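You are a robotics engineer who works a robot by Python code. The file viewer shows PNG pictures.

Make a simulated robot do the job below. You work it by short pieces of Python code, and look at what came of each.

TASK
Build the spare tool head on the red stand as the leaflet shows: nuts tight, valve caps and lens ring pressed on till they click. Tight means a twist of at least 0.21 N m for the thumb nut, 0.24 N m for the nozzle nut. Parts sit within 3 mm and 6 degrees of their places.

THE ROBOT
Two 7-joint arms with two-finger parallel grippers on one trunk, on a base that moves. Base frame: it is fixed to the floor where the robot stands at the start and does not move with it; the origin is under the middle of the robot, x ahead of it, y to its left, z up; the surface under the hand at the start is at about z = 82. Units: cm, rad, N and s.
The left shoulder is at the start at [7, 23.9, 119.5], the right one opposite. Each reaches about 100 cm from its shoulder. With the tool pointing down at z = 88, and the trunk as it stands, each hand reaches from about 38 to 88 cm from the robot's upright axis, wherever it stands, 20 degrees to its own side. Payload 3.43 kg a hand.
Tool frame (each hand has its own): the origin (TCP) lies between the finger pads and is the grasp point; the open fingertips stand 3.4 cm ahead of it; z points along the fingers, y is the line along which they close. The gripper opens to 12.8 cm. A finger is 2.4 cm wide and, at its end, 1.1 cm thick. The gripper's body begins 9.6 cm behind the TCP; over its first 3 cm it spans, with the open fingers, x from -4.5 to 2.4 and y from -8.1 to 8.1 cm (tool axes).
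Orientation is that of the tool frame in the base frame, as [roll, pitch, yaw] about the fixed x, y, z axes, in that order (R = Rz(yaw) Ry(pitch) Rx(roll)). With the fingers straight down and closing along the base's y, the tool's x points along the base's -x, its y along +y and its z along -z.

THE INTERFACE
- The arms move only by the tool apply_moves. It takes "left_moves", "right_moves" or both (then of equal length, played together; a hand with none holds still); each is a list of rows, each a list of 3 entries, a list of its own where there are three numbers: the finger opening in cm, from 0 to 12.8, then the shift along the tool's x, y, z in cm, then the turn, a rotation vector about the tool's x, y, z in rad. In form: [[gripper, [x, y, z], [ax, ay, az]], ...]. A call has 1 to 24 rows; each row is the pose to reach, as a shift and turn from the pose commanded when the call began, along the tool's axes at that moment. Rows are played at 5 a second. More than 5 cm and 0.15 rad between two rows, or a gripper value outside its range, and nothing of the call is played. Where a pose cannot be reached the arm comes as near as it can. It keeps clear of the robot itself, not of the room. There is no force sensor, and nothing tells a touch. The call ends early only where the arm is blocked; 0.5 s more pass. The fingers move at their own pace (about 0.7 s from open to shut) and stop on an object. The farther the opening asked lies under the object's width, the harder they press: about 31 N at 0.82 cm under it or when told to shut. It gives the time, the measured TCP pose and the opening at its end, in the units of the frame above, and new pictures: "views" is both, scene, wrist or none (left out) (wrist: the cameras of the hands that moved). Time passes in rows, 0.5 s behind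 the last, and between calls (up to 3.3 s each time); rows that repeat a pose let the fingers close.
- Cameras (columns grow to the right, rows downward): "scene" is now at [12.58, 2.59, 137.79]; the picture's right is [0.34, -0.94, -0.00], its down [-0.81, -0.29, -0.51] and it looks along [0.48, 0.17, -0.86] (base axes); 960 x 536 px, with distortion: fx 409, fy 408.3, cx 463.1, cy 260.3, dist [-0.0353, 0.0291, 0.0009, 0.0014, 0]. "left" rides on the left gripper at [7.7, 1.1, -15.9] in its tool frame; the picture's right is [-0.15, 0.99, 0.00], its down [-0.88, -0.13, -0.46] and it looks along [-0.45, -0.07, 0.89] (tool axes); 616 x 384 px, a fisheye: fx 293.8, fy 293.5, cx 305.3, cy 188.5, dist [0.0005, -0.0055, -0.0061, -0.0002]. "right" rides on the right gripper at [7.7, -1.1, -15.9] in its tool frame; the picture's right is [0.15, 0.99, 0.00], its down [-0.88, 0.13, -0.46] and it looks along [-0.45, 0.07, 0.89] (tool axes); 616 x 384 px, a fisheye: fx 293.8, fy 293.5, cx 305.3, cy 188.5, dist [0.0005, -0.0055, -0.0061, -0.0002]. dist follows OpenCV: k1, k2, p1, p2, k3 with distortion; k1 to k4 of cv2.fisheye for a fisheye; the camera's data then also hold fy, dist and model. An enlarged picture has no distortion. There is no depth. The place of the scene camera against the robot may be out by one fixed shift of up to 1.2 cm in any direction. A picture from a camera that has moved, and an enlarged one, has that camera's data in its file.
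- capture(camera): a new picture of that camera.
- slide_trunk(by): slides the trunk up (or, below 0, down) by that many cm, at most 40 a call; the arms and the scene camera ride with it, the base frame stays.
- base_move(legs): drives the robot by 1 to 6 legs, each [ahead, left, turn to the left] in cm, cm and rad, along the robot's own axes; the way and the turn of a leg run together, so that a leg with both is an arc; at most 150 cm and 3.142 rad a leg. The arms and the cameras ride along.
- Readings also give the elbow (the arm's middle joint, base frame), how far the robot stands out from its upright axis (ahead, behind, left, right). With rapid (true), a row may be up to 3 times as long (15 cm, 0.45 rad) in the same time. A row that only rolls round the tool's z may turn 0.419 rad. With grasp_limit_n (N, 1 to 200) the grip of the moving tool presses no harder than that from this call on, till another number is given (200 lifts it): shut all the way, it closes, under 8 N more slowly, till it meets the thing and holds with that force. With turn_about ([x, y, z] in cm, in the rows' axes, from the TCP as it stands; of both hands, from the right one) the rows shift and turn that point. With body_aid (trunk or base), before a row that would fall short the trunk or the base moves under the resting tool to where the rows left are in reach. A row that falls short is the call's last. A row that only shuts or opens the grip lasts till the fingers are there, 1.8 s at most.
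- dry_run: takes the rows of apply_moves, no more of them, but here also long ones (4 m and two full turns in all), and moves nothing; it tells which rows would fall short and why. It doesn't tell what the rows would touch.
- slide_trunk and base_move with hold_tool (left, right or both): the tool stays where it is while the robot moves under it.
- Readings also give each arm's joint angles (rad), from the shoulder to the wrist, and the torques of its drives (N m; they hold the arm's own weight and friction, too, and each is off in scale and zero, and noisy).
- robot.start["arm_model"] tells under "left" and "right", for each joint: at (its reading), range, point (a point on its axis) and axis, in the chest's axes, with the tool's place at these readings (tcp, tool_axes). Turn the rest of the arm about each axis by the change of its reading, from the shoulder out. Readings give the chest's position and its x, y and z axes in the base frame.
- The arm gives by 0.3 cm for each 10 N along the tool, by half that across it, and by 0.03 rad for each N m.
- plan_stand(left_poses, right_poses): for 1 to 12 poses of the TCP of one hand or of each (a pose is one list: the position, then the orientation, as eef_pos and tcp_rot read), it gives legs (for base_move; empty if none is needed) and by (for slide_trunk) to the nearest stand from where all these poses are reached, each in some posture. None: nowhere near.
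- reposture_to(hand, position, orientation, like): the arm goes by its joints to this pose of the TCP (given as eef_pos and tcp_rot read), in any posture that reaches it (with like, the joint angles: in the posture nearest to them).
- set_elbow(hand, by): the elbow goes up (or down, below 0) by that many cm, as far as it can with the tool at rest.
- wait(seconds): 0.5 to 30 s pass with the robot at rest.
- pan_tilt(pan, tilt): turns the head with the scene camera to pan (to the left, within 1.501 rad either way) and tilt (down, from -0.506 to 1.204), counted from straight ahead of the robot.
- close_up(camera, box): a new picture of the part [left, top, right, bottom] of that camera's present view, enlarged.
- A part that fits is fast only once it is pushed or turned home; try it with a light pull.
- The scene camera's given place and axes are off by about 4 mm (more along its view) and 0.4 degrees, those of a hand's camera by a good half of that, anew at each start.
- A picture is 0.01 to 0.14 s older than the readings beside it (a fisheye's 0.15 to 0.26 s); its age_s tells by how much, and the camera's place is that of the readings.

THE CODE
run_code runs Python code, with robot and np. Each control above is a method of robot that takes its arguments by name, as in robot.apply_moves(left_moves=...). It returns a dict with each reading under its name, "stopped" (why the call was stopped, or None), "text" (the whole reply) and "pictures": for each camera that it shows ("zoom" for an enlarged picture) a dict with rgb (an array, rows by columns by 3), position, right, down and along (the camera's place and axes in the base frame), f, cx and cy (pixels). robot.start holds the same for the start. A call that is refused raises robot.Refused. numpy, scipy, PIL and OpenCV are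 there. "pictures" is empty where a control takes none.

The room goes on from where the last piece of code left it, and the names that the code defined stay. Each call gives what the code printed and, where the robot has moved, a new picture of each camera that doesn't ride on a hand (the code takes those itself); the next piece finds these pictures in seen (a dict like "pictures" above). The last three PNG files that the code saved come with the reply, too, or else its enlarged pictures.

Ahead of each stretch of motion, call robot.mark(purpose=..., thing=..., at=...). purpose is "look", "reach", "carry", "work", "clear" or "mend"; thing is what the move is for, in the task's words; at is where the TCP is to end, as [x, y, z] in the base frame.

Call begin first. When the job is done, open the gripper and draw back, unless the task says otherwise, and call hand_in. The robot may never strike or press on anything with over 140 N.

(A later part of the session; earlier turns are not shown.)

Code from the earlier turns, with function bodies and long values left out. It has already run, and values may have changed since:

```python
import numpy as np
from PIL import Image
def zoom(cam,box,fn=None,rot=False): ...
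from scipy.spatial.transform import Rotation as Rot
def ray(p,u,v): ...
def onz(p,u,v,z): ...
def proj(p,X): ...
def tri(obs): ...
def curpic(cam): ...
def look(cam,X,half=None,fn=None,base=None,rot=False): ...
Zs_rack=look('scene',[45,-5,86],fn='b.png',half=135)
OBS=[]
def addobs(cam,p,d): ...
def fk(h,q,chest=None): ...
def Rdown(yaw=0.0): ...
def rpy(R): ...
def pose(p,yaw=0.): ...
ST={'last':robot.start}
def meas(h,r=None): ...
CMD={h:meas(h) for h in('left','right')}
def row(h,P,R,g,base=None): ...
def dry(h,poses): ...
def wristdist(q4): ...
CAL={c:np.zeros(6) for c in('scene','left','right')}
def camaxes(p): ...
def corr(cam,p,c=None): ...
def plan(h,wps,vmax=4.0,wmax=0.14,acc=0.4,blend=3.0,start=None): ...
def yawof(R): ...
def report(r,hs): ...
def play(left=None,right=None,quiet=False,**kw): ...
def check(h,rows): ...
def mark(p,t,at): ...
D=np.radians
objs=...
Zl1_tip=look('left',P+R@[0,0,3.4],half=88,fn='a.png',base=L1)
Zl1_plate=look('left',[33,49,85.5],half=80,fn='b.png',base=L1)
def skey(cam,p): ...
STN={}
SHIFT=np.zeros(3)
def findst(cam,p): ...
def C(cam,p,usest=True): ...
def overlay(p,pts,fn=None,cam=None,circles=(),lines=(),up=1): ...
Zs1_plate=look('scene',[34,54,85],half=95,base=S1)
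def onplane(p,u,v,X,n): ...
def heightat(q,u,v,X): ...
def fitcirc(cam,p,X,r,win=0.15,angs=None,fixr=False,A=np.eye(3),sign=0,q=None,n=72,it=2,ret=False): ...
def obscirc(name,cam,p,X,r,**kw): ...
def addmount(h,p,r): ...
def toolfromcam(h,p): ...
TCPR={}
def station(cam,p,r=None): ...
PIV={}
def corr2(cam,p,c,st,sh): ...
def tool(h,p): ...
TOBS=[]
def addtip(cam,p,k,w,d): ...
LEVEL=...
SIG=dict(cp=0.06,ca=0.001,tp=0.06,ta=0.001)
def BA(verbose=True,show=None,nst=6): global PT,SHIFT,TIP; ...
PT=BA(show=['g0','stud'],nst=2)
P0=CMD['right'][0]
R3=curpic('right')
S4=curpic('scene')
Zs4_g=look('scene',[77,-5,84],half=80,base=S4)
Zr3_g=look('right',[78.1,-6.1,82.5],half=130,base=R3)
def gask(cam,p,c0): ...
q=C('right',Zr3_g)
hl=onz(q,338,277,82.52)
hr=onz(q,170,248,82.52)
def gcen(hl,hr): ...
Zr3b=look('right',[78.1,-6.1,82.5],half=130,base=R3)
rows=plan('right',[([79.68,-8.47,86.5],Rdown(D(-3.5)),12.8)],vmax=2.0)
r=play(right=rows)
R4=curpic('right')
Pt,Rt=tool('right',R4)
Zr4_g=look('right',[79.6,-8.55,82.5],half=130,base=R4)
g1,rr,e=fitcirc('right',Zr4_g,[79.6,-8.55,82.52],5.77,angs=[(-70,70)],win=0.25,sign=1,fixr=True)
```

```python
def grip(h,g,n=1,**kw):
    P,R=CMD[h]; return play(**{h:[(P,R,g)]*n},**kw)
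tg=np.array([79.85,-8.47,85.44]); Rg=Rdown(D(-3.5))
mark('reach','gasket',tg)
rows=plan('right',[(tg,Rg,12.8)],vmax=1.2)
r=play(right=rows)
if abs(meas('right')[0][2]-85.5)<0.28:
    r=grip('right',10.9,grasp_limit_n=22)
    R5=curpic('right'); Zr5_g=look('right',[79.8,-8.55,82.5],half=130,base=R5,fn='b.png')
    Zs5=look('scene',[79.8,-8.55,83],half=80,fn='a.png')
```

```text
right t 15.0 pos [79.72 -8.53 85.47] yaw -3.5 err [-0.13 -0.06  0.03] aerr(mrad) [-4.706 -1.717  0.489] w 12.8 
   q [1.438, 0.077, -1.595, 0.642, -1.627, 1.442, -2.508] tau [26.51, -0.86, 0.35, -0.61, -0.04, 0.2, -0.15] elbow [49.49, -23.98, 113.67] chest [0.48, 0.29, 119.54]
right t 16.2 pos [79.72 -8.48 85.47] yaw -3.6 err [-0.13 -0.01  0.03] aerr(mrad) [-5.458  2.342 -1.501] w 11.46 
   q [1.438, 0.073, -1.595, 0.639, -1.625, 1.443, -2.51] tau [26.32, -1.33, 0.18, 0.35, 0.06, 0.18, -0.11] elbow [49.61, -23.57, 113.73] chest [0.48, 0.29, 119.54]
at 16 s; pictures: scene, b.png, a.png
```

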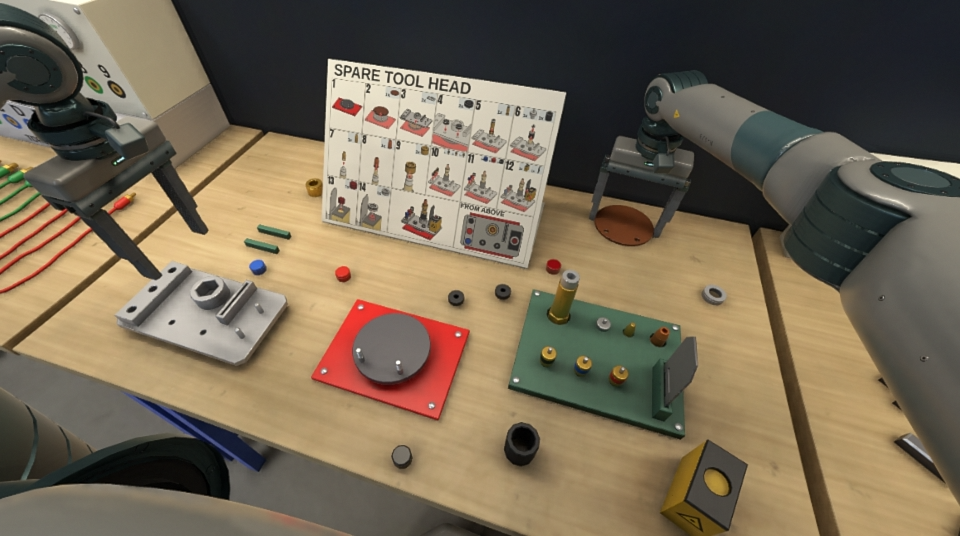

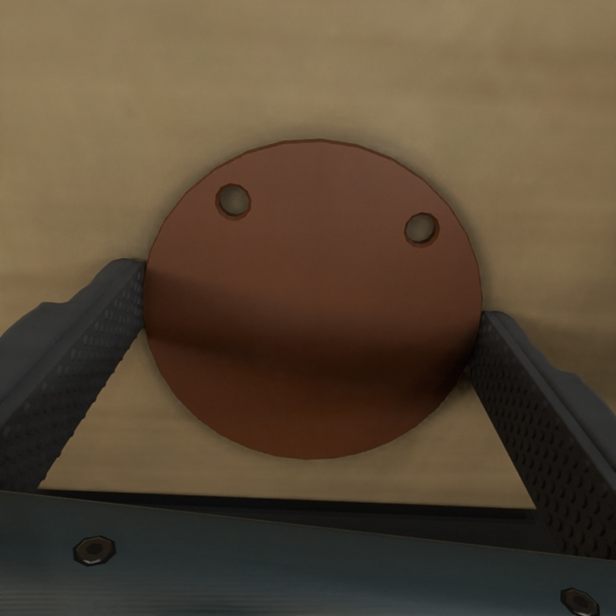

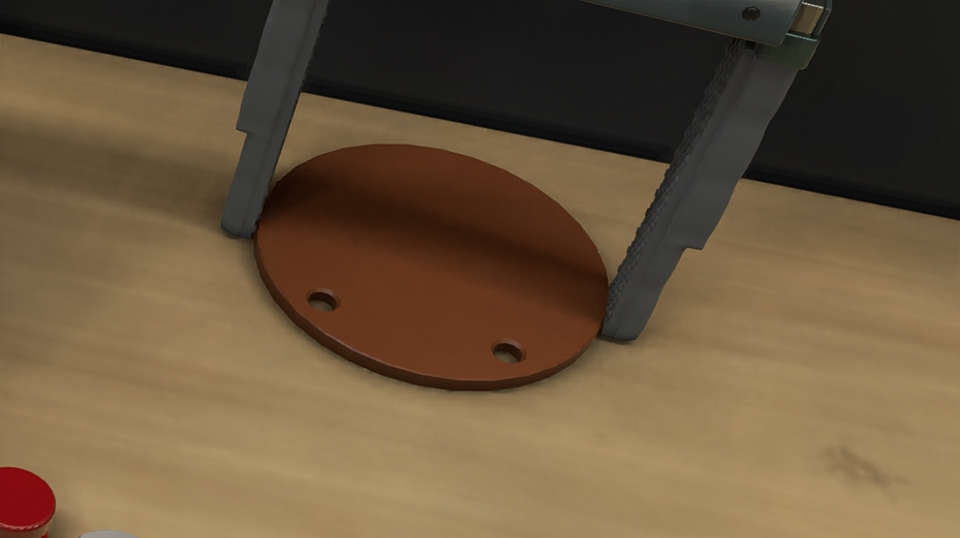

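```python
def intool(h,p,u,v,zt):
    """point of picture p on the plane z=zt of the tool frame, in tool coords"""
    q=C(h,p); P,R=tool(h,p); X=onplane(q,u,v,P+R@[0,0,zt],R[:,2]); return R.T@(X-P)
a=intool('right',Zr5_g,233,201,2.97); b=intool('right',Zr5_g,422,229,2.97); print(a,b,np.linalg.norm(a-b))
dy=np.degrees(np.arctan2((b-a)[0],(b-a)[1])); print('holes yaw in hand',dy)
sL,sR=PT['studL'],PT['studR']; syaw=np.degrees(np.arctan2(-(sL-sR)[0],(sL-sR)[1])); print(syaw)
Rp=Rdown(D(syaw-dy)); mid=(a+b)/2; tgt=(sL+sR)/2-Rp@mid; tgt[2]=92.4; print(tgt,Rp@(b-a))
mark('carry','gasket',[tgt[0],tgt[1],88.5])
rows=plan('right',[([79.3,-8.3,91],Rg,10.9),([62,-5,101],Rg,10.9),([47,9,101],Rp,10.9),([tgt[0]+0.5,tgt[1]-0.7,96],Rp,10.9),(tgt,Rp,10.9)],vmax=3.6,acc=0.25,blend=5)
print(len(rows),check('right',rows))
```

```text
[ 3.709 -3.012  2.97 ] [3.711 3.031 2.97 ] 6.042528343238267
holes yaw in hand 0.016845518888028016
2.1312533790701074
[38.004 22.292 92.4  ] [-0.225  6.038  0.   ]
21 every row is in reach
at 16 s; pictures: scene
```

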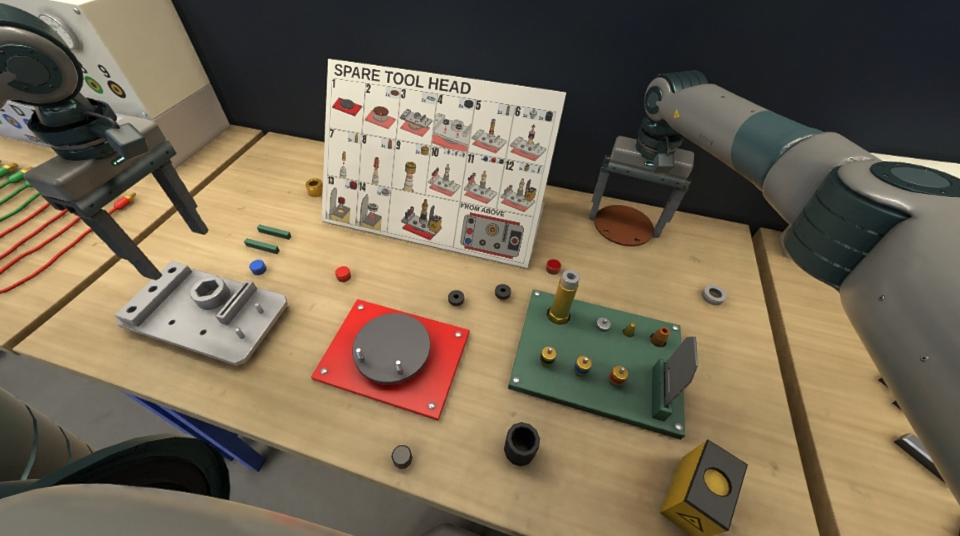

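```python
r=play(right=rows[:3],quiet=True); print(r['right_width'])
if r['right_width']>11.2:
    r=play(right=rows[3:])
    R6=curpic('right'); kr=station('right',R6,r); print('cam tool',tool('right',R6)[0])
    S6=curpic('scene')
    Zr6=look('right',[34.3,22.15,88.5],half=62,base=R6,fn='a.png')
    Zr6w=look('right',[37,22.15,84],half=150,base=R6,fn='b.png')
    Zs6=look('scene',[37,22,87],half=90,base=S6,fn='c.png')
```

```text
11.46
right t 22.2 pos [37.95 22.18 92.38] yaw 1.9 err [-0.054 -0.112 -0.02 ] aerr(mrad) [-2.767  4.906 -3.304] w 11.46 
   q [1.534, -0.244, -1.635, 1.719, -1.613, 1.52, -1.21] tau [18.55, -1.2, 3.66, 0.08, 0.04, 0.07, -0.21] elbow [47.63, -10.56, 117.93] chest [0.27, 0.42, 119.65]
cam tool [37.992 22.133 92.462]
at 22 s; pictures: scene, a.png, b.png, c.png
```

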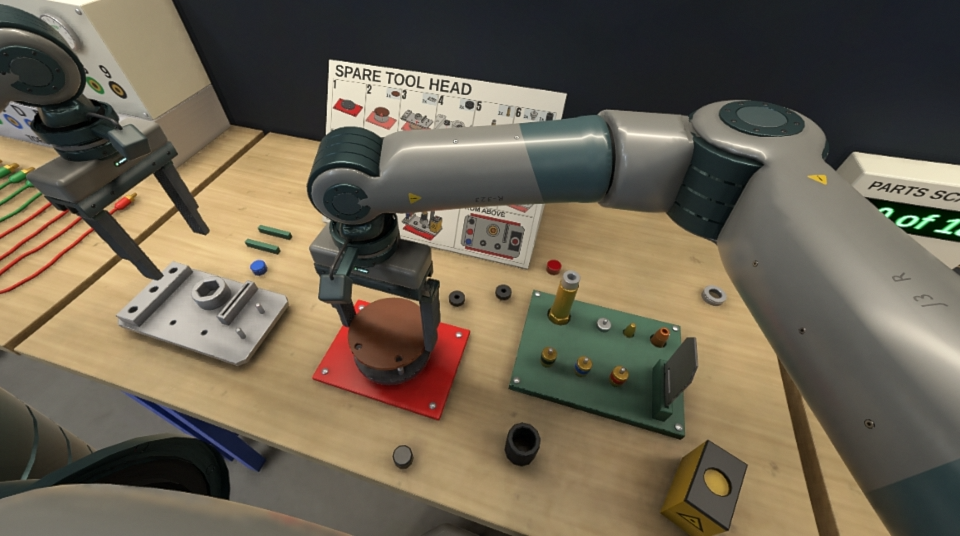

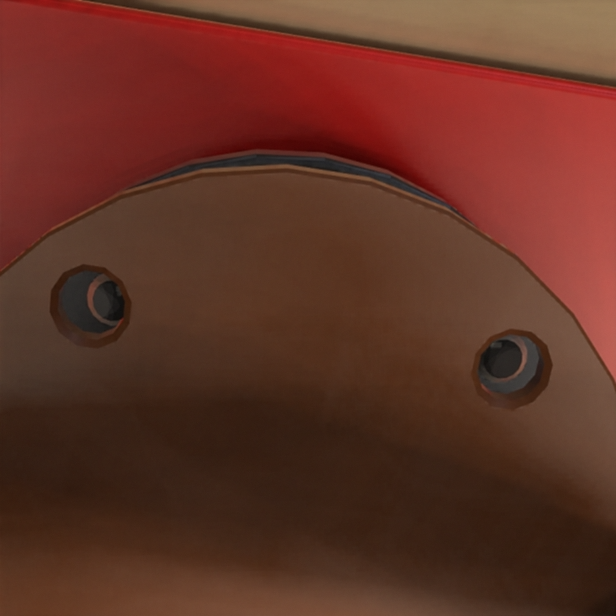

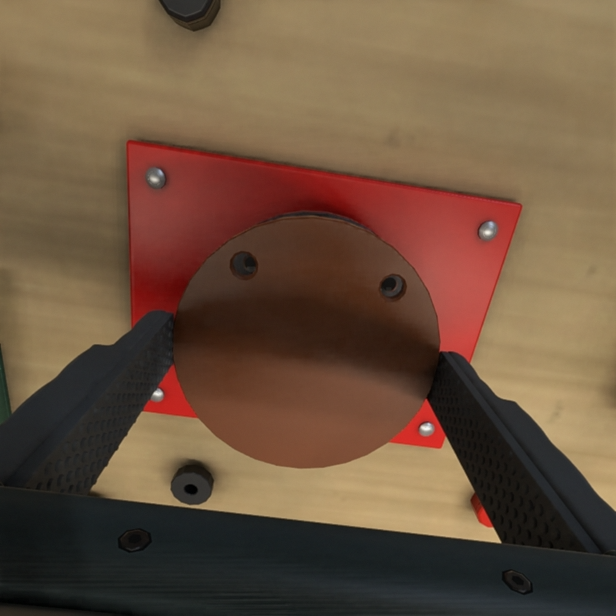

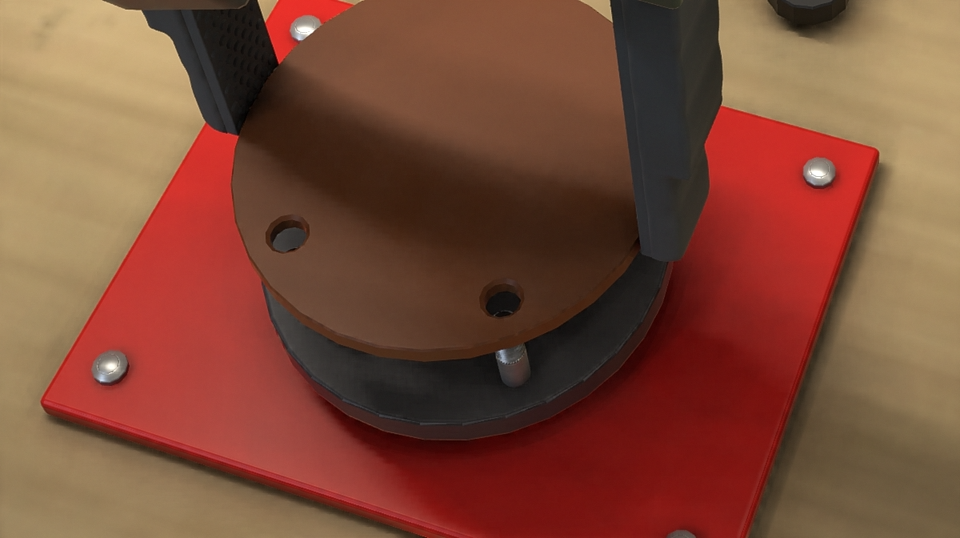

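```python
addobs('right',Zr6w,dict(sNR=(156,178),sNL=(488,230),sFR=(158,395),sFL=(427,429),nut1=(191,489)))
addobs('right',Zr6,dict(studR=(112,300),studL=(503,359),g1R=(91,305),g1L=(512,368)))
addobs('scene',Zs6,dict(sFR=(819,171),sNL=(110,367),sFL=(305,29),g1L=(287,233),g1R=(502,299)))
addtip('scene',Zs6,kr,11.46,{(1,1):(238,135),(1,-1):(641,255)})
PT=BA(show=['g1','stud','sN','sF'],nst=3)
dL=PT['studL']-PT['g1L']; dR=PT['studR']-PT['g1R']; print(dL,dR)
```

```text
scene [ 0.055  0.273 -0.293] [ 1.656  7.995 -1.063]
left [0.139 0.084 0.233] [ 0.012 -1.595 -3.147]
right [-0.06  -0.015  0.359] [-3.59  -3.011  0.542]
shift [-0.741 -0.61  -0.285] tip [1.166 0.099] rms 0.022 tipres [0.022 0.079 0.072 0.022 0.016 0.023 0.04  0.019]
   right [79.692 -8.597 86.504] vs cam [-0.042 -0.033 -0.124] [-1.139  0.926  0.502] vs tcp [0.042 0.033 0.124]
   right [37.876 22.142 92.422] vs cam [-0.116  0.009 -0.04 ] [-0.66   0.552 -0.515] vs tcp [-0.074 -0.038  0.042]
   scene [ 13.564   3.359 139.455] vs cam [-0.016 -0.001  0.005] [-0.017 -0.486 -0.275]
g1L [34.052 24.961 89.671] [0.02, 0.02]
g1R [34.301 18.998 89.484] [0.02, 0.02]
sFL [43.609 31.018 82.93 ] [0.02, 0.02, 0.02, 0.02, 0.01, 0.02, 0.02]
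sFR [44.265 14.037 82.924] [0.02, 0.03, 0.01, 0.04, 0.01, 0.02, 0.01, 0.06, 0.01]
sNL [31.617 30.574 82.932] [0.01, 0.02, 0.02, 0.01, 0.01, 0.01, 0.02]
sNR [32.223 13.598 82.935] [0.01, 0.0, 0.01]
studL [34.235 25.176 87.914] [0.03, 0.01, 0.01, 0.01, 0.01, 0.04]
studR [34.455 19.179 87.916] [0.0, 0.01, 0.0, 0.02, 0.0, 0.02]
[ 0.183  0.215 -1.757] [ 0.154  0.181 -1.568]
at 22 s; pictures: none, as the robot has not moved
```

```python
q=C('right',Zr6); hR=onz(q,91,305,89.45); hL=onz(q,512,368,89.45)
d=((PT['studL']+PT['studR'])/2-(hL+hR)/2); d[2]=0; print(d,hL-hR,PT['studL']-PT['studR'])
P0,R0_=CMD['right']; P1=P0+d
rows=plan('right',[(P1+[0,0,-0.6],R0_,10.9),(P1+[0,0,-1.9],R0_,10.9)],vmax=0.6,blend=0.3)
r=play(right=rows)
if meas('right')[0][2]-CMD['right'][0][2]<0.25:
    P2=P1.copy(); P2[2]=88.36
    r=play(right=plan('right',[(P2,R0_,10.9)],vmax=0.9))
Zs7=look('scene',[37,22,86],half=90,fn='c.png')
Zr7=look('right',[34.3,22.15,86],half=70,fn='a.png')
```

```text
[0.163 0.161 0.   ] [-0.203  6.019  0.   ] [-0.22   5.997 -0.002]
right t 23.5 pos [38.05 22.31 90.66] yaw 2.0 err [-0.118 -0.143  0.16 ] aerr(mrad) [-0.52  -2.02  -1.311] w 11.46 
   q [1.511, -0.25, -1.665, 1.71, -1.644, 1.499, -1.211] tau [17.89, -1.87, 3.64, -0.37, -0.03, 0.15, -0.23] elbow [47.56, -10.16, 116.92] chest [0.27, 0.42, 119.64]
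right t 24.8 pos [38.09 22.27 88.55] yaw 2.0 err [-0.078 -0.183  0.19 ] aerr(mrad) [-0.556 -1.021 -1.311] w 11.46 
   q [1.484, -0.25, -1.696, 1.7, -1.672, 1.477, -1.216] tau [18.77, -1.87, 2.84, 0.01, -0.9, 0.38, -0.05] elbow [47.76, -10.53, 115.94] chest [0.29, 0.39, 119.76]
at 25 s; pictures: scene, c.png, a.png
```

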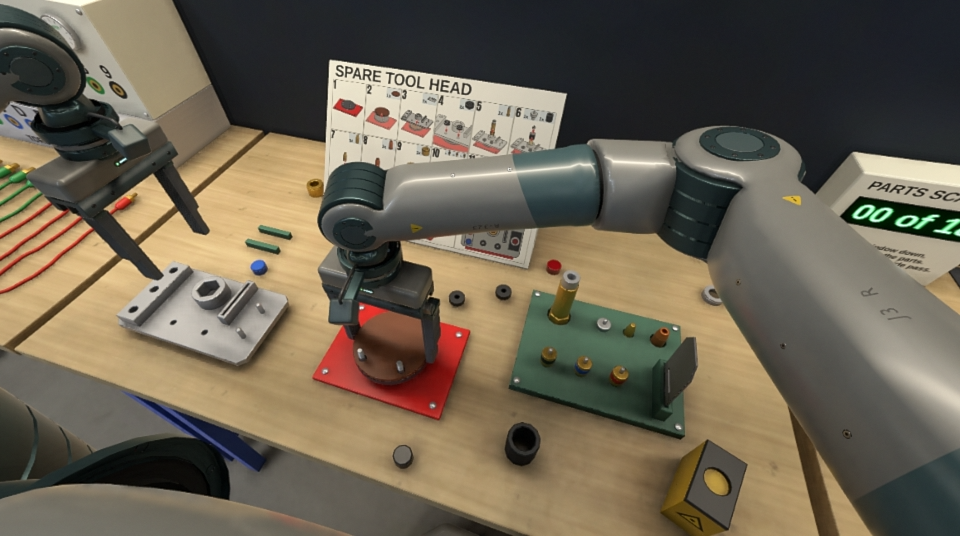

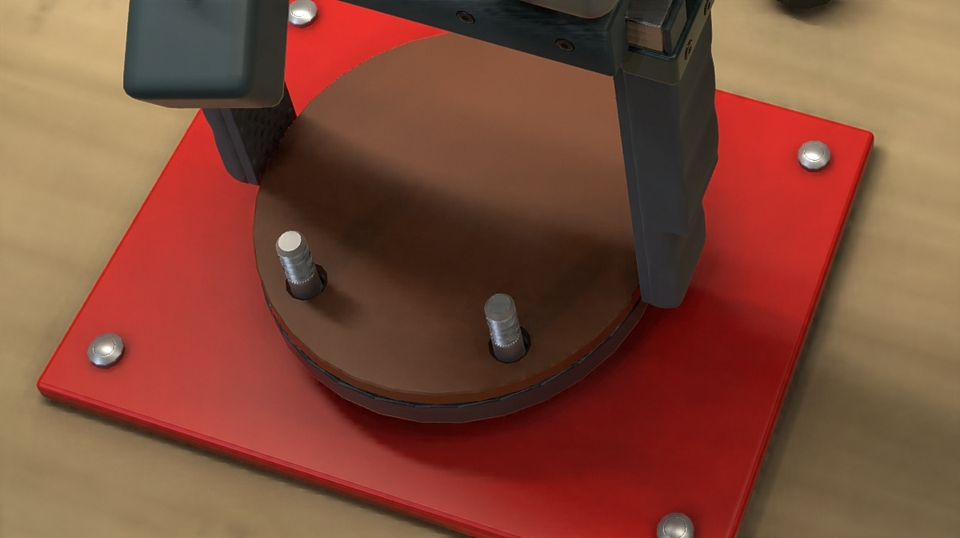

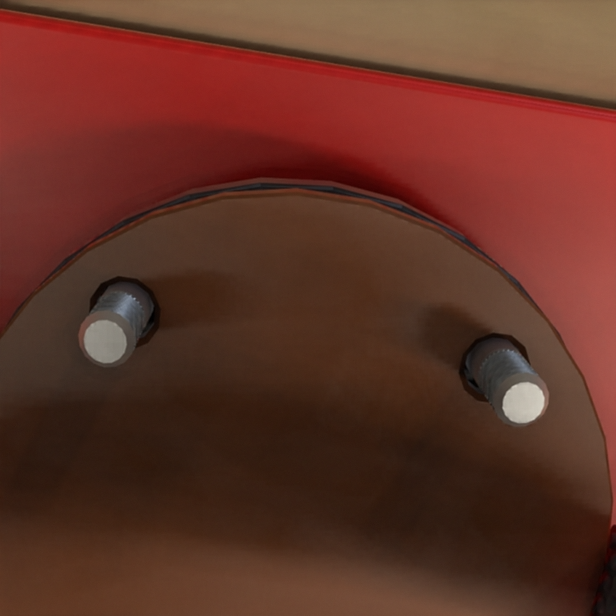

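```python
print(PT['nut1'],PT['nut2'])
P0,R0_=CMD['right']
n2=PT['nut2']
mark('clear','gasket',[P0[0],P0[1],95])
r=grip('right',12.6,quiet=True)
rows=plan('right',[([P0[0],P0[1],96],R0_,12.0),([n2[0]-1,n2[1]+1,95],Rdown(D(70)),4.5),([n2[0]+0.1,n2[1]+0.15,91],Rdown(D(75)),4.0)],blend=4)
print(len(rows),check('right',rows))
k=next(i for i,w in enumerate(rows) if w[0][2]>92.5)+1
mark('reach','thumb nut',rows[-1][0])
r=play(right=rows)
R7=curpic('right'); kr=station('right',R7,r); Image.fromarray(R7['rgb']).save('r.png')
S7=curpic('scene'); Zs7=look('scene',[38,22,85],half=95,base=S7,fn='a.png')
Zr7=look('right',n2,half=40,base=R7,fn='b.png')
```

```text
[50.688 16.745 83.431] [54.686  9.698 83.432]
13 every row is in reach
right t 28.6 pos [54.74  9.57 90.98] yaw 75.1 err [-0.046 -0.278 -0.02 ] aerr(mrad) [ 0.556 -1.796  2.595] w 3.99 
   q [1.52, 0.079, -1.641, 1.613, -1.627, 1.497, -2.915] tau [21.91, -1.09, 3.49, 0.1, -0.19, 0.16, -0.04] elbow [50.01, -24.14, 117.41] chest [0.44, 0.22, 119.58]
at 29 s; pictures: scene, r.png, a.png, b.png
```

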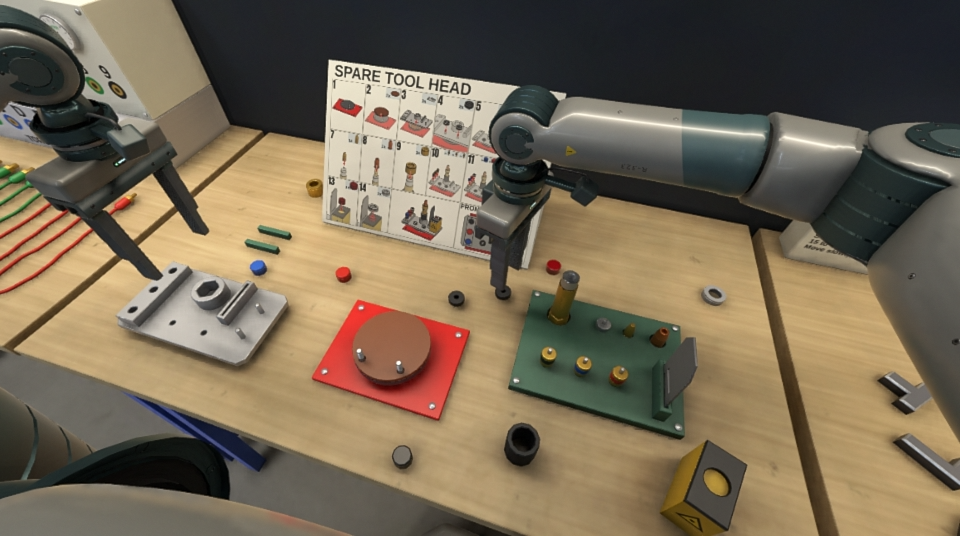

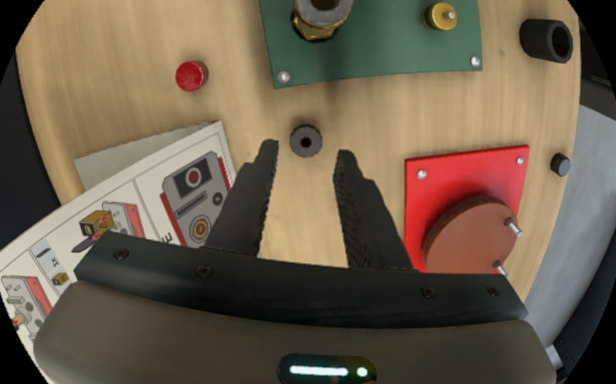

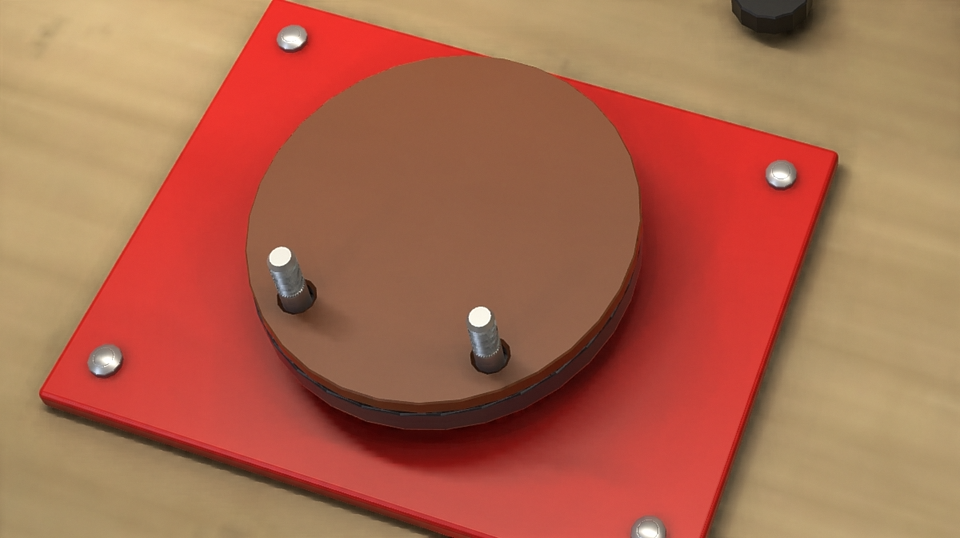

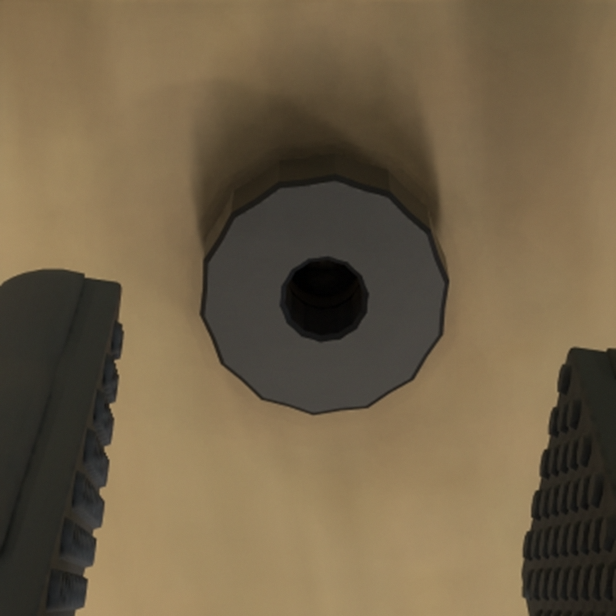

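```python
Zr7_stand=look('right',[38,21,85],half=85,base=R7,fn='a.png')
Zr7_rack=look('right',[49,1,85],half=115,base=R7,fn='b.png')
Z7={n:look('right',objs[n],half=32,base=R7) for n in('torch','sleeve','blkcap','lens','vK')}
P,R=meas('right'); Zr7_tip=look('right',P+R@[0,0,3.4],half=60,base=R7,fn='c.png')
addobs('left',Zl1_plate,dict(p0sFR=(60,346),p0sNR=(305,302),p0sNL=(311,352),p0sFL=(68,391),p0oFR=(74,359),p0oNR=(294,321),p0oNL=(296,341),p0oFL=(78,377),
   p0x1=(164,479),p0x2=(228,469),p0x3=(265,513),p0x4=(242,567),p0x5=(186,575),p0x6=(148,531)))
addobs('scene',Zs1_plate,dict(p0sFL=(676,105),p0sFR=(709,114),p0sNR=(550,298),p0sNL=(517,288),p0oNL=(537,279),p0oNR=(550,284),p0oFR=(689,119),p0oFL=(677,117),
   p0x1=(536,135),p0x2=(497,178),p0x3=(432,190),p0x4=(412,156),p0x5=(455,110),p0x6=(517,102)))
addobs('scene',Zs7,dict(sFL=(292,37),sFR=(781,173),sNL=(104,360),studL=(280,256),studR=(481,317)))
PT=BA(show=['none'],nst=1)
o=(PT['p0hL']+PT['p0hR'])/2; ey=PT['p0hL']-PT['p0hR']; ey[2]=0; ey/=np.linalg.norm(ey); ex=np.array([ey[1],-ey[0],0]); print(o,np.degrees(np.arctan2(ex[1],ex[0])))
PL={n[2:]:np.array([(X-o)@ex,(X-o)@ey,X[2]-o[2]]) for n,X in PT.items() if n.startswith('p0')}
for n in PL: print(n,PL[n])
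```

```text
scene [ 0.056  0.292 -0.282] [ 1.693  7.998 -1.708]
left [0.152 0.092 0.224] [ 0.177 -2.343 -2.599]
right [-0.056 -0.016  0.36 ] [-3.648 -3.152  0.108]
shift [-0.73  -0.611 -0.289] tip [1.165 0.1  ] rms 0.023 tipres [0.023 0.079 0.07  0.024 0.013 0.027 0.035 0.02 ]
   scene [ 13.635   3.278 139.431] vs cam [ 0.025  0.008 -0.029] [-0.204 -0.228  0.091]
p0sNR [32.607 48.18  86.347] [0.06, 0.06]
sFR [44.26  14.026 82.912] [0.02, 0.04, 0.01, 0.04, 0.01, 0.02, 0.01, 0.06, 0.01, 0.0]
[30.173 54.001 84.337] 2.1354676083306465
boss [ 6.071 -0.065  2.525]
c1 [ -2.86  -10.958  -0.14 ]
c2 [ -1.871 -11.949  -0.136]
c3 [  9.123 -11.936  -0.093]
c4 [ 10.041 -10.942  -0.132]
hL [-0.     3.002  0.002]
hR [ 0.    -3.002 -0.002]
oFL [ 9.355 -4.897  1.826]
oFR [ 9.341 -5.427  1.943]
oNL [ 2.651 -4.924  1.906]
oNR [ 2.628 -5.468  1.936]
pF [ 5.981 -9.418  2.097]
pN [ 1.189 -9.388  2.091]
sFL [ 9.756 -4.551  1.836]
sFR [ 9.718 -5.857  1.884]
sNL [ 2.221 -4.538  1.863]
sNR [ 2.215 -5.908  2.01 ]
vF [7.79  9.017 1.732]
vM [3.6   9.02  1.741]
vN [-0.609  9.014  1.747]
x1 [ 7.169 -1.514  2.301]
x2 [ 5.205 -1.603  2.45 ]
x3 [ 4.207 -0.043  2.482]
x4 [5.183 1.669 2.334]
x5 [7.077 1.618 2.427]
x6 [8.038 0.013 2.33 ]
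at 29 s; pictures: a.png, b.png, c.png
```

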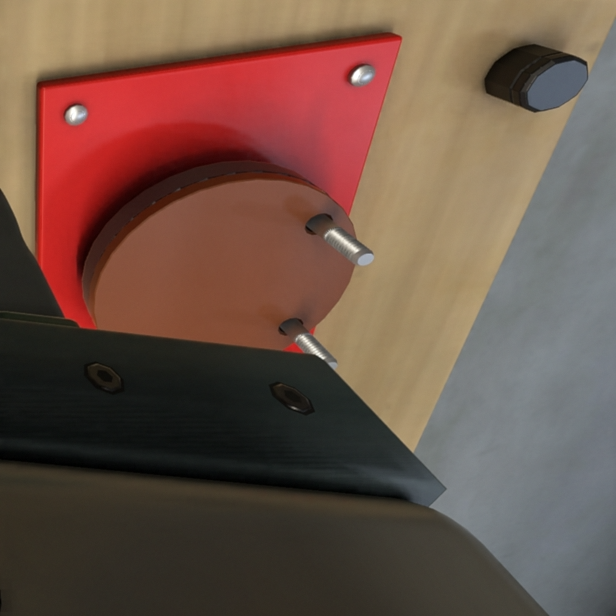

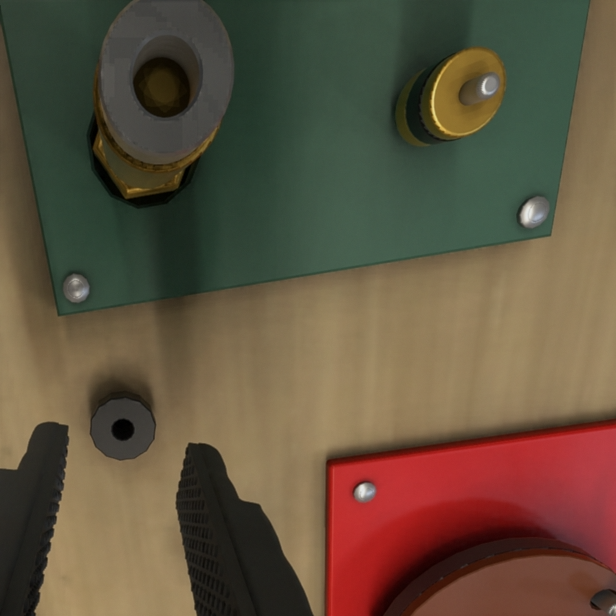

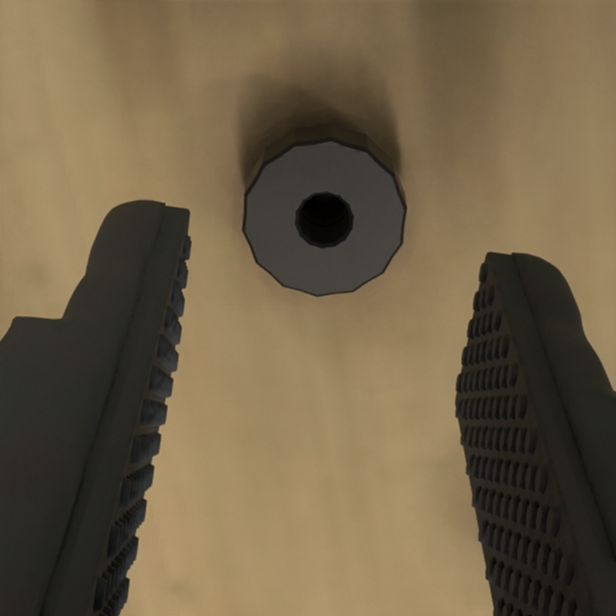

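```python
addobs('right',Zr7_stand,dict(sFR=(76,114),sNR=(362,74),studR=(365,259)))
addobs('right',Zr7_rack,dict(rFL=(76,288),rNL=(534,212),nut2=(123,429),vK=(489,85),sFR=(365,492)))
addobs('scene',Zs_rack,dict(rFL=(294,22)))
addtip('right',Zr7_tip,kr,3.99,{(1,-1):(189,208),(1,1):(487,253)})
obscirc('nut2','right',Zr7,PT['nut2'],0.45,win=0.1)
PT=BA(show=['nut','stud','p0h'],nst=2)
print(fitcirc('right',Zr7,PT['nut2'],1.3,win=0.15,angs=[(0,160)]))
o=(PT['p0hL']+PT['p0hR'])/2; b=o+6.06*ex
print(fitcirc('left',Zl1_tip,[b[0],b[1],o[2]+2.45],2.55,angs=[(20,160)]))
mark('reach','plate',[b[0],b[1],o[2]+3.9])
Rl=Rdown(D(92.1))
rows=plan('left',[([b[0]+0.03,b[1]+0.12,91.2],Rl,6.6)],vmax=3)
r=play(left=rows)
L3=curpic('left'); kl=station('left',L3,r)
Zl3=look('left',[34,53,85],half=110,base=L3); overlay(Zl3,{n:PT[n] for n in PT if n[:3] in('p0h','p0b','p0v','p0s')},'a.png','left')
```

```text
nut2 right [54.734  9.629 83.428] r 0.486 e 0.004
scene [ 0.058  0.302 -0.268] [ 2.936  7.832 -1.822]
left [0.146 0.078 0.272] [-0.137 -2.028 -2.859]
right [-0.073 -0.027  0.389] [-4.507 -2.258  0.208]
shift [-0.774 -0.639 -0.368] tip [1.165 0.088] rms 0.023 tipres [0.072 0.025 0.016 0.026 0.037 0.013 0.026 0.02 ]
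   right [54.654  9.629 91.025] vs cam [0.032 0.018 0.102] [ 0.773 -0.731  0.603] vs tcp [-0.086  0.059  0.045]
   scene [ 13.635   3.277 139.434] vs cam [ 0.025  0.007 -0.026] [-0.201 -0.194  0.072]
nut1 [50.711 16.74  83.365] [0.01, 0.02, 0.01, 0.0, 0.02, 0.04]
nut2 [54.713  9.706 83.367] [0.02, 0.01, 0.01, 0.02]
p0c2 [28.763 41.998 84.133] [0.0, 0.04, 0.06]
p0hL [30.072 57.013 84.279] [0.01, 0.01, 0.01]
p0hR [30.297 51.011 84.273] [0.02, 0.02, 0.02, 0.01, 0.01]
p0sNR [32.62  48.191 86.284] [0.06, 0.06]
sFR [44.287 14.028 82.842] [0.01, 0.04, 0.01, 0.04, 0.01, 0.02, 0.01, 0.06, 0.01, 0.0, 0.03, 0.02]
sNR [32.245 13.571 82.83 ] [0.02, 0.02, 0.01, 0.07]
studL [34.245 25.17  87.825] [0.04, 0.02, 0.01, 0.02, 0.01, 0.04, 0.02]
studR [34.466 19.162 87.83 ] [0.0, 0.01, 0.0, 0.02, 0.0, 0.02, 0.02, 0.01]
(array([54.703,  9.697, 83.367]), np.float64(1.3745393022804382), 0.010354266990412808)
(array([36.348, 54.095, 86.726]), np.float64(2.613805993506172), 0.01291543347509556)
left t 30.4 pos [36.34 54.32 91.14] yaw 91.9 err [ 0.07  -0.038 -0.06 ] aerr(mrad) [-4.018  0.453 -3.857] w 6.61 
   q [1.34, 1.695, -1.508, 2.175, -1.642, 1.414, -1.052] tau [3.54, 6.49, 9.81, -0.12, 0.23, -0.24, -0.15] elbow [4.82, 66.96, 120.42] chest [0.45, 0.22, 119.58]
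at 30 s; pictures: scene, a.png
```

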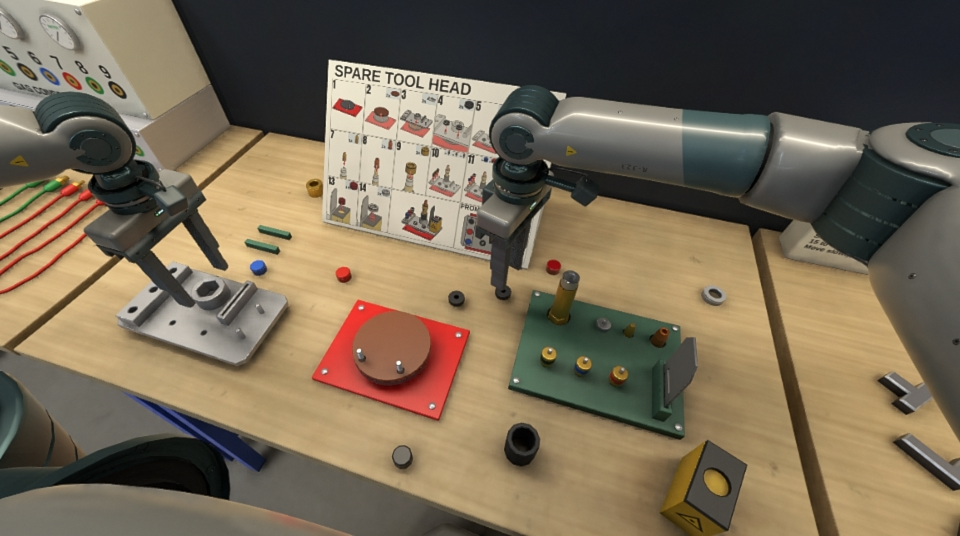

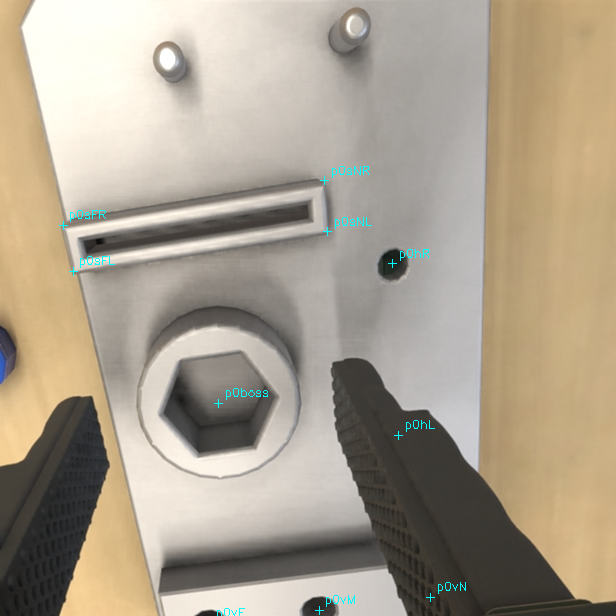

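```python
import inspect
ZPRI={'g0L':(82.57,0.05)}
TIP=np.array([1.165,0.1,3.3])
def BA(verbose=True,show=None,nst=2):
    global SHIFT,PT,TIP
    for o in OBS+TOBS: station(o[0],o[1])
    keys=list(STN)
    names=[];X0=[]
    for n in sorted(set(o[2] for o in OBS)):
        os_=[o for o in OBS if o[2]==n]; ps=np.array([o[1]['position'] for o in os_])
        if np.ptp(ps,axis=0).max()>5:
            names.append(n); X0.append(PT[n] if n in PT else tri([(C(o[0],o[1]),o[3],o[4]) for o in os_])[0])
    ob=[o for o in OBS if o[2] in names]; n1=len(ob); al=ob+TOBS
    ki=np.array([keys.index(findst(o[0],o[1])) for o in al])
    cams=['scene','left','right']; ci=np.array([cams.index(o[0]) for o in al]); ni=np.array([names.index(o[2]) for o in ob])
    CM=np.array([camaxes(o[1]) for o in al]); PO=np.array([o[1]['position'] for o in al],float)
    DC=np.array([camaxes(o[1]).T@ray(o[1],o[-2],o[-1])[1] for o in al])
    PV=np.array([PIV[k][0] for k in keys]); RV=np.array([PIV[k][1] for k in keys])
    tk=np.array([keys.index(o[2]) for o in TOBS],int); tsx=np.array([o[3] for o in TOBS]); tsy=np.array([o[4] for o in TOBS]); tw=np.array([o[5] for o in TOBS])
    sig=np.array([[.25,.25,.4,.005,.005,.005],[.15,.15,.2,.003,.003,.003],[.15,.15,.2,.003,.003,.003]])
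    nk=len(keys); rk=np.array([i for i,k in enumerate(keys) if k in TCPR],int)
    rd=np.array([np.concatenate([TCPR[keys[i]][0]-PV[i],Rot.from_matrix(TCPR[keys[i]][1]@RV[i].T).as_rotvec()]) for i in rk])
    lev=[[names.index(n) for n in g if n in names] for g in LEVEL]; lev=[g for g in lev if len(g)>1]
    zi=[names.index(n) for n in ZPRI]; zv=np.array([ZPRI[n] for n in ZPRI])
    s1=np.array([SIG['cp']]*3+[SIG['ca']]*3); s2=np.array([SIG['tp']]*3+[SIG['ta']]*3)
    def un(x): return x[:18].reshape(3,6),x[18:21],x[21:24],x[24:24+6*nk].reshape(nk,6),x[24+6*nk:].reshape(-1,3)
    mv=lambda A,b:np.einsum('nij,nj->ni',A,b)
    def res(x):
        cal,sh,tp,st,X=un(x); Rs=Rot.from_rotvec(st[:,3:]).as_matrix(); Rc=Rot.from_rotvec(cal[:,3:]).as_matrix()
        o=PV[ki]+mv(Rs[ki],PO+mv(CM,cal[ci,:3])-PV[ki])+st[ki,:3]+(ci==0)[:,None]*sh
        d=mv(Rs[ki],mv(CM,mv(Rc[ci],DC)))
        XT=PV[tk]+st[tk,:3]+mv(Rs[tk],mv(RV[tk],np.stack([tsx*tp[0],tsy*(tw/2+tp[1]),tp[2]+0*tw],1)))
        w=np.concatenate([X[ni],XT])-o; e=w-d*(w*d).sum(1)[:,None]
        e=e/0.02; e=e/np.sqrt(np.sqrt(1+(e**2).sum(1)/6.))[:,None]
        return np.concatenate([e.ravel(),(cal/sig).ravel(),sh/0.6,[(tp[2]-3.35)/0.12],(X[zi,2]-zv[:,0])/zv[:,1],(st/s1).ravel(),((st[rk]-rd)/s2).ravel()]+[(X[g,2]-X[g,2].mean())/0.02 for g in lev])
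    x=np.concatenate([np.concatenate([CAL[c] for c in cams]),SHIFT,TIP,np.array([STN[k] for k in keys]).ravel(),np.array(X0).ravel()])
    for it in range(6):
        r0=res(x); J=np.stack([(res(x+1e-5*np.eye(1,len(x),j)[0])-r0)/1e-5 for j in range(len(x))],1)
        dx=np.linalg.solve(J.T@J+1e-6*np.eye(len(x)),-J.T@r0); x=x+dx
        if np.abs(dx).max()<3e-3: break
    cal,sh,TIP,st,X=un(x); SHIFT=sh.copy()
    for i,c in enumerate(cams): CAL[c]=cal[i].copy()
    for i,k in enumerate(keys): STN[k]=st[i].copy()
    PT=dict(zip(names,X))
    rr=np.linalg.norm(res(x)[:3*len(al)].reshape(-1,3),axis=1)*0.02
    if verbose:
        print('cal',*[f"{c} {CAL[c][:3]} {np.round(CAL[c][3:]*1000,1)}" for c in cams[1:]],'tip',TIP,'rms %.3f'%np.sqrt((rr**2).mean()))
        for i,k in list(enumerate(keys))[-nst:]: print('  ',k[0],PV[i]+st[i,:3],'vs cam',st[i,:3],st[i,3:]*1000,*(('vs tcp',st[i,:3]-rd[list(rk).index(i)][:3]) if k in TCPR else ()))
        for n in names:
            r_=[float(round(r,2)) for r,o in zip(rr,ob) if o[2]==n]
            if show is None or any(n.startswith(s_) for s_ in show) or r_[-1]>0.065: print(n,PT[n],r_[-5:])
    return PT
SIG.update(cp=0.07,tp=0.07,ca=0.0012,ta=0.0012)
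addobs('left',Zl3,dict(p0hR=(393,265),p0pF=(167,59),p0pN=(355,24),p0boss=(219,401),p0sNL=(327,232),p0sFL=(75,273)))
addtip('left',Zl3,kl,6.61,{(1,-1):(92,397),(-1,-1):(109,467),(1,1):(334,363)})
import time; t0=time.time(); PT=BA(show=['stud','p0h','p0b','nut','g0L']); print(time.time()-t0)
Pt,Rt=tool('left',L3); o=(PT['p0hL']+PT['p0hR'])/2; b=o+6.06*ex; print(Pt,b)
tg=CMD['left'][0]+(np.array([b[0],b[1],o[2]+3.85])-Pt); print(tg)
r=play(left=plan('left',[(tg,Rl,6.4)],vmax=1.5))
if abs(meas('left')[0][2]-tg[2])<0.3:
    r=grip('left',3.8)
    L4=curpic('left'); Zl4=look('left',[34,53,85],half=110,base=L4,fn='a.png')
```

```text
cal left [0.16  0.131 0.197] [ 0.1 -2.3 -2.8] right [-0.071  0.034  0.273] [-4.4 -2.3  0.1] tip [1.166 0.096 3.271] rms 0.026
   scene [ 13.632   3.285 139.426] vs cam [ 0.022  0.015 -0.034] [-0.128 -0.022  0.25 ]
   left [36.332 54.265 91.175] vs cam [ 0.021 -0.004 -0.   ] [0.825 0.093 0.059] vs tcp [-0.008 -0.055  0.035]
g0L [71.198  1.403 82.576] [0.03, 0.02, 0.02, 0.02]
nut1 [50.709 16.746 83.468] [0.01, 0.01, 0.01, 0.01, 0.04]
nut2 [54.716  9.711 83.471] [0.03, 0.01, 0.01, 0.02]
p0boss [36.253 54.191 86.893] [0.01, 0.02, 0.03, 0.02, 0.05]
p0hL [30.072 57.045 84.352] [0.01, 0.01, 0.01]
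p0hR [30.293 51.047 84.346] [0.02, 0.03, 0.01, 0.02, 0.03]
studL [34.237 25.181 87.924] [0.01, 0.02, 0.01, 0.04, 0.02]
studR [34.458 19.172 87.931] [0.02, 0.0, 0.02, 0.02, 0.02]
0.7530417442321777
[36.332 54.265 91.175] [36.238 54.272 84.349]
[36.177 54.365 88.224]
left t 31.6 pos [36.29 54.26 88.22] yaw 91.8 err [ 0.113 -0.105 -0.004] aerr(mrad) [-8.015  0.323 -5.858] w 6.42 
   q [1.292, 1.681, -1.55, 2.162, -1.688, 1.339, -1.044] tau [3.76, 6.93, 9.67, 0.59, 0.12, -0.27, -0.06] elbow [5.57, 66.9, 120.3] chest [0.46, 0.23, 119.58]
left t 32.6 pos [36.26 54.29 88.22] yaw 92.2 err [ 0.083 -0.075 -0.004] aerr(mrad) [-2.021  0.517  2.144] w 5.14 
   q [1.29, 1.681, -1.55, 2.166, -1.695, 1.339, -1.033] tau [4.55, 6.98, 9.58, 0.44, -0.02, -0.81, -0.12] elbow [5.57, 66.9, 120.3] chest [0.43, 0.23, 119.57]
at 33 s; pictures: scene, a.png
```

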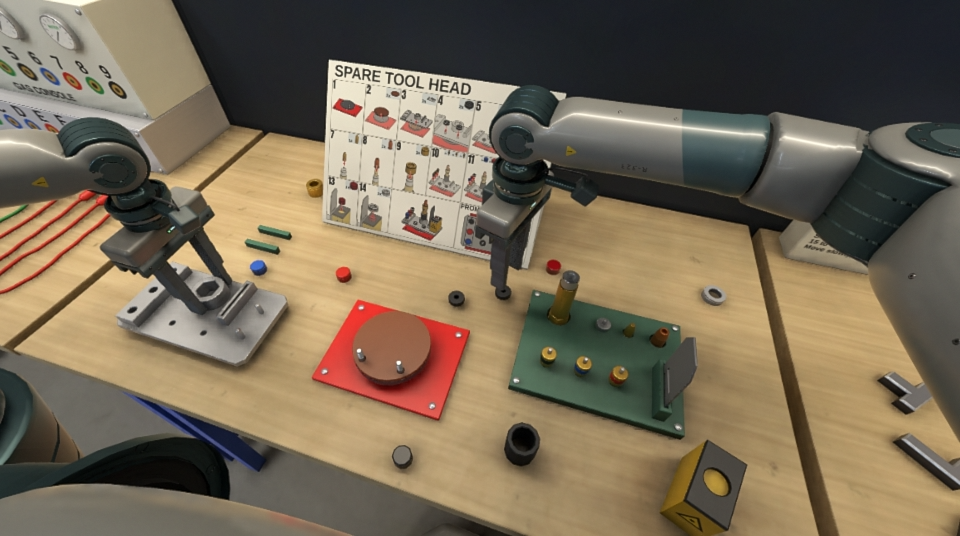

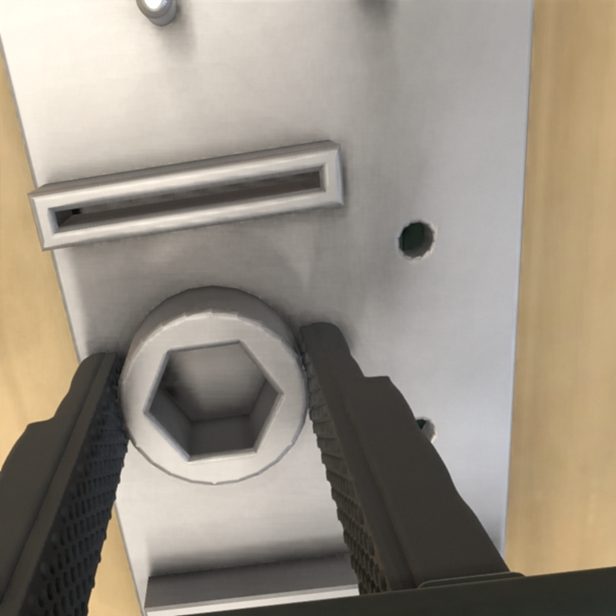

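```python
P0,R0_=CMD['left']
dlt=(PT['studL']+PT['studR'])/2-(PT['p0hL']+PT['p0hR'])/2; tg=P0+dlt; tg[2]=93.9; print(tg)
rows=plan('left',[([P0[0],P0[1]-0.3,95.5],Rl,3.8),([tg[0]+0.3,38,96],Rl,3.8),([tg[0],tg[1]+1,95.5],Rl,3.8),(tg,Rl,3.8)],vmax=3.0,acc=0.25,blend=3.5)
c=check('left',rows); print(len(rows),c)
if 'every' in c:
    mark('carry','plate',[tg[0],tg[1],90.2])
    r=play(left=rows[:2])
    Zl5=look('left',[34,53,87],half=110,base=L4,fn='a.png')
```

```text
[40.342 22.496 93.9  ]
16 every row is in reach
left t 33.5 pos [36.17 54.21 90.34] yaw 92.3 err [-0.007 -0.063 -0.13 ] aerr(mrad) [-7.704 -7.893  3.175] w 5.14 
   q [1.311, 1.698, -1.503, 2.182, -1.656, 1.386, -1.04] tau [7.44, 7.27, 13.46, 0.38, 0.29, 0.13, -0.15] elbow [5.1, 66.78, 120.8] chest [0.33, 0.3, 119.75]
at 33 s; pictures: scene, a.png
```

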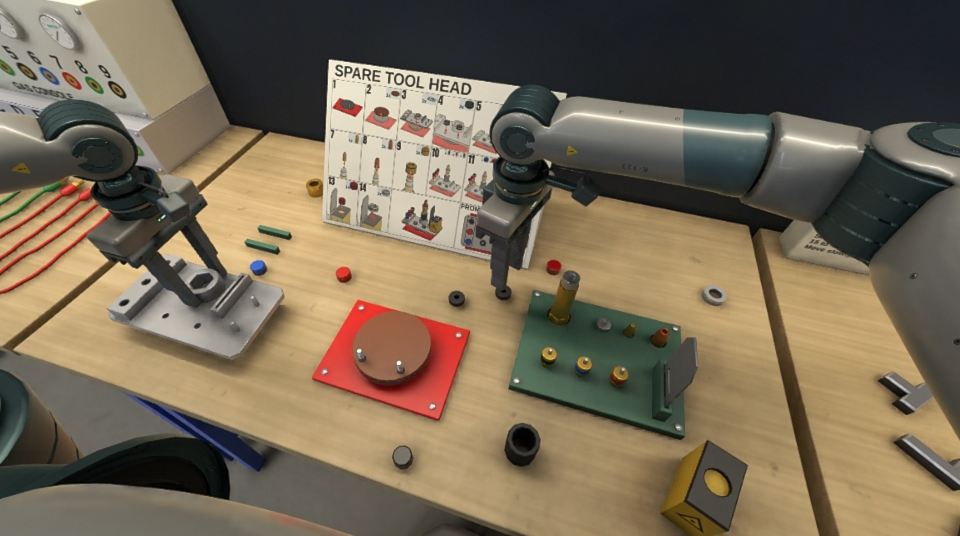

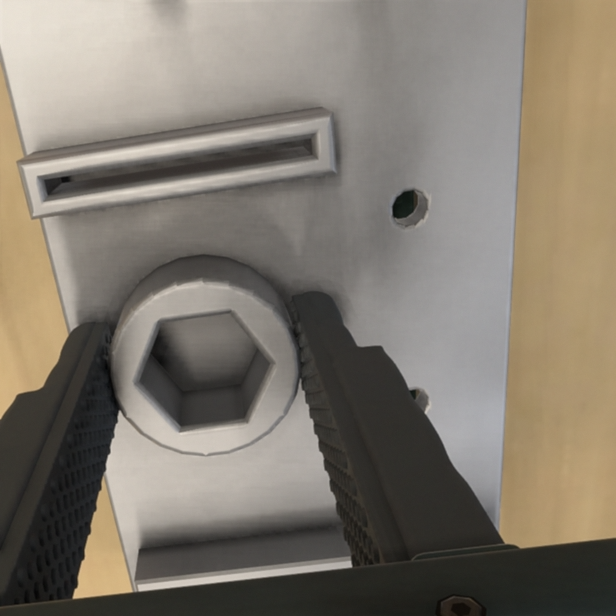

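```python
r=play(left=rows[2:])
L6=curpic('left'); kl=station('left',L6,r); R8=curpic('right'); kr=station('right',R8,r); S8=curpic('scene')
Zl6=look('left',[37,19,89],half=125,base=L6,fn='a.png')
Zr8=look('right',[38,21,87],half=85,base=R8,fn='b.png')
Zs8=look('scene',[38,22,88],half=130,base=S8,fn='c.png')
```

```text
left t 36.7 pos [40.43 22.33 93.96] yaw 92.1 err [ 0.088 -0.166  0.06 ] aerr(mrad) [-3.976 -0.737 -0.854] w 5.14 
   q [1.407, 0.908, -1.443, 2.461, -1.644, 1.644, 0.007] tau [19.9, 2.33, 11.38, 0.82, 0.57, -0.11, -0.13] elbow [35.58, 55.87, 115.05] chest [0.53, 0.19, 119.48]
at 37 s; pictures: scene, a.png, b.png, c.png
```

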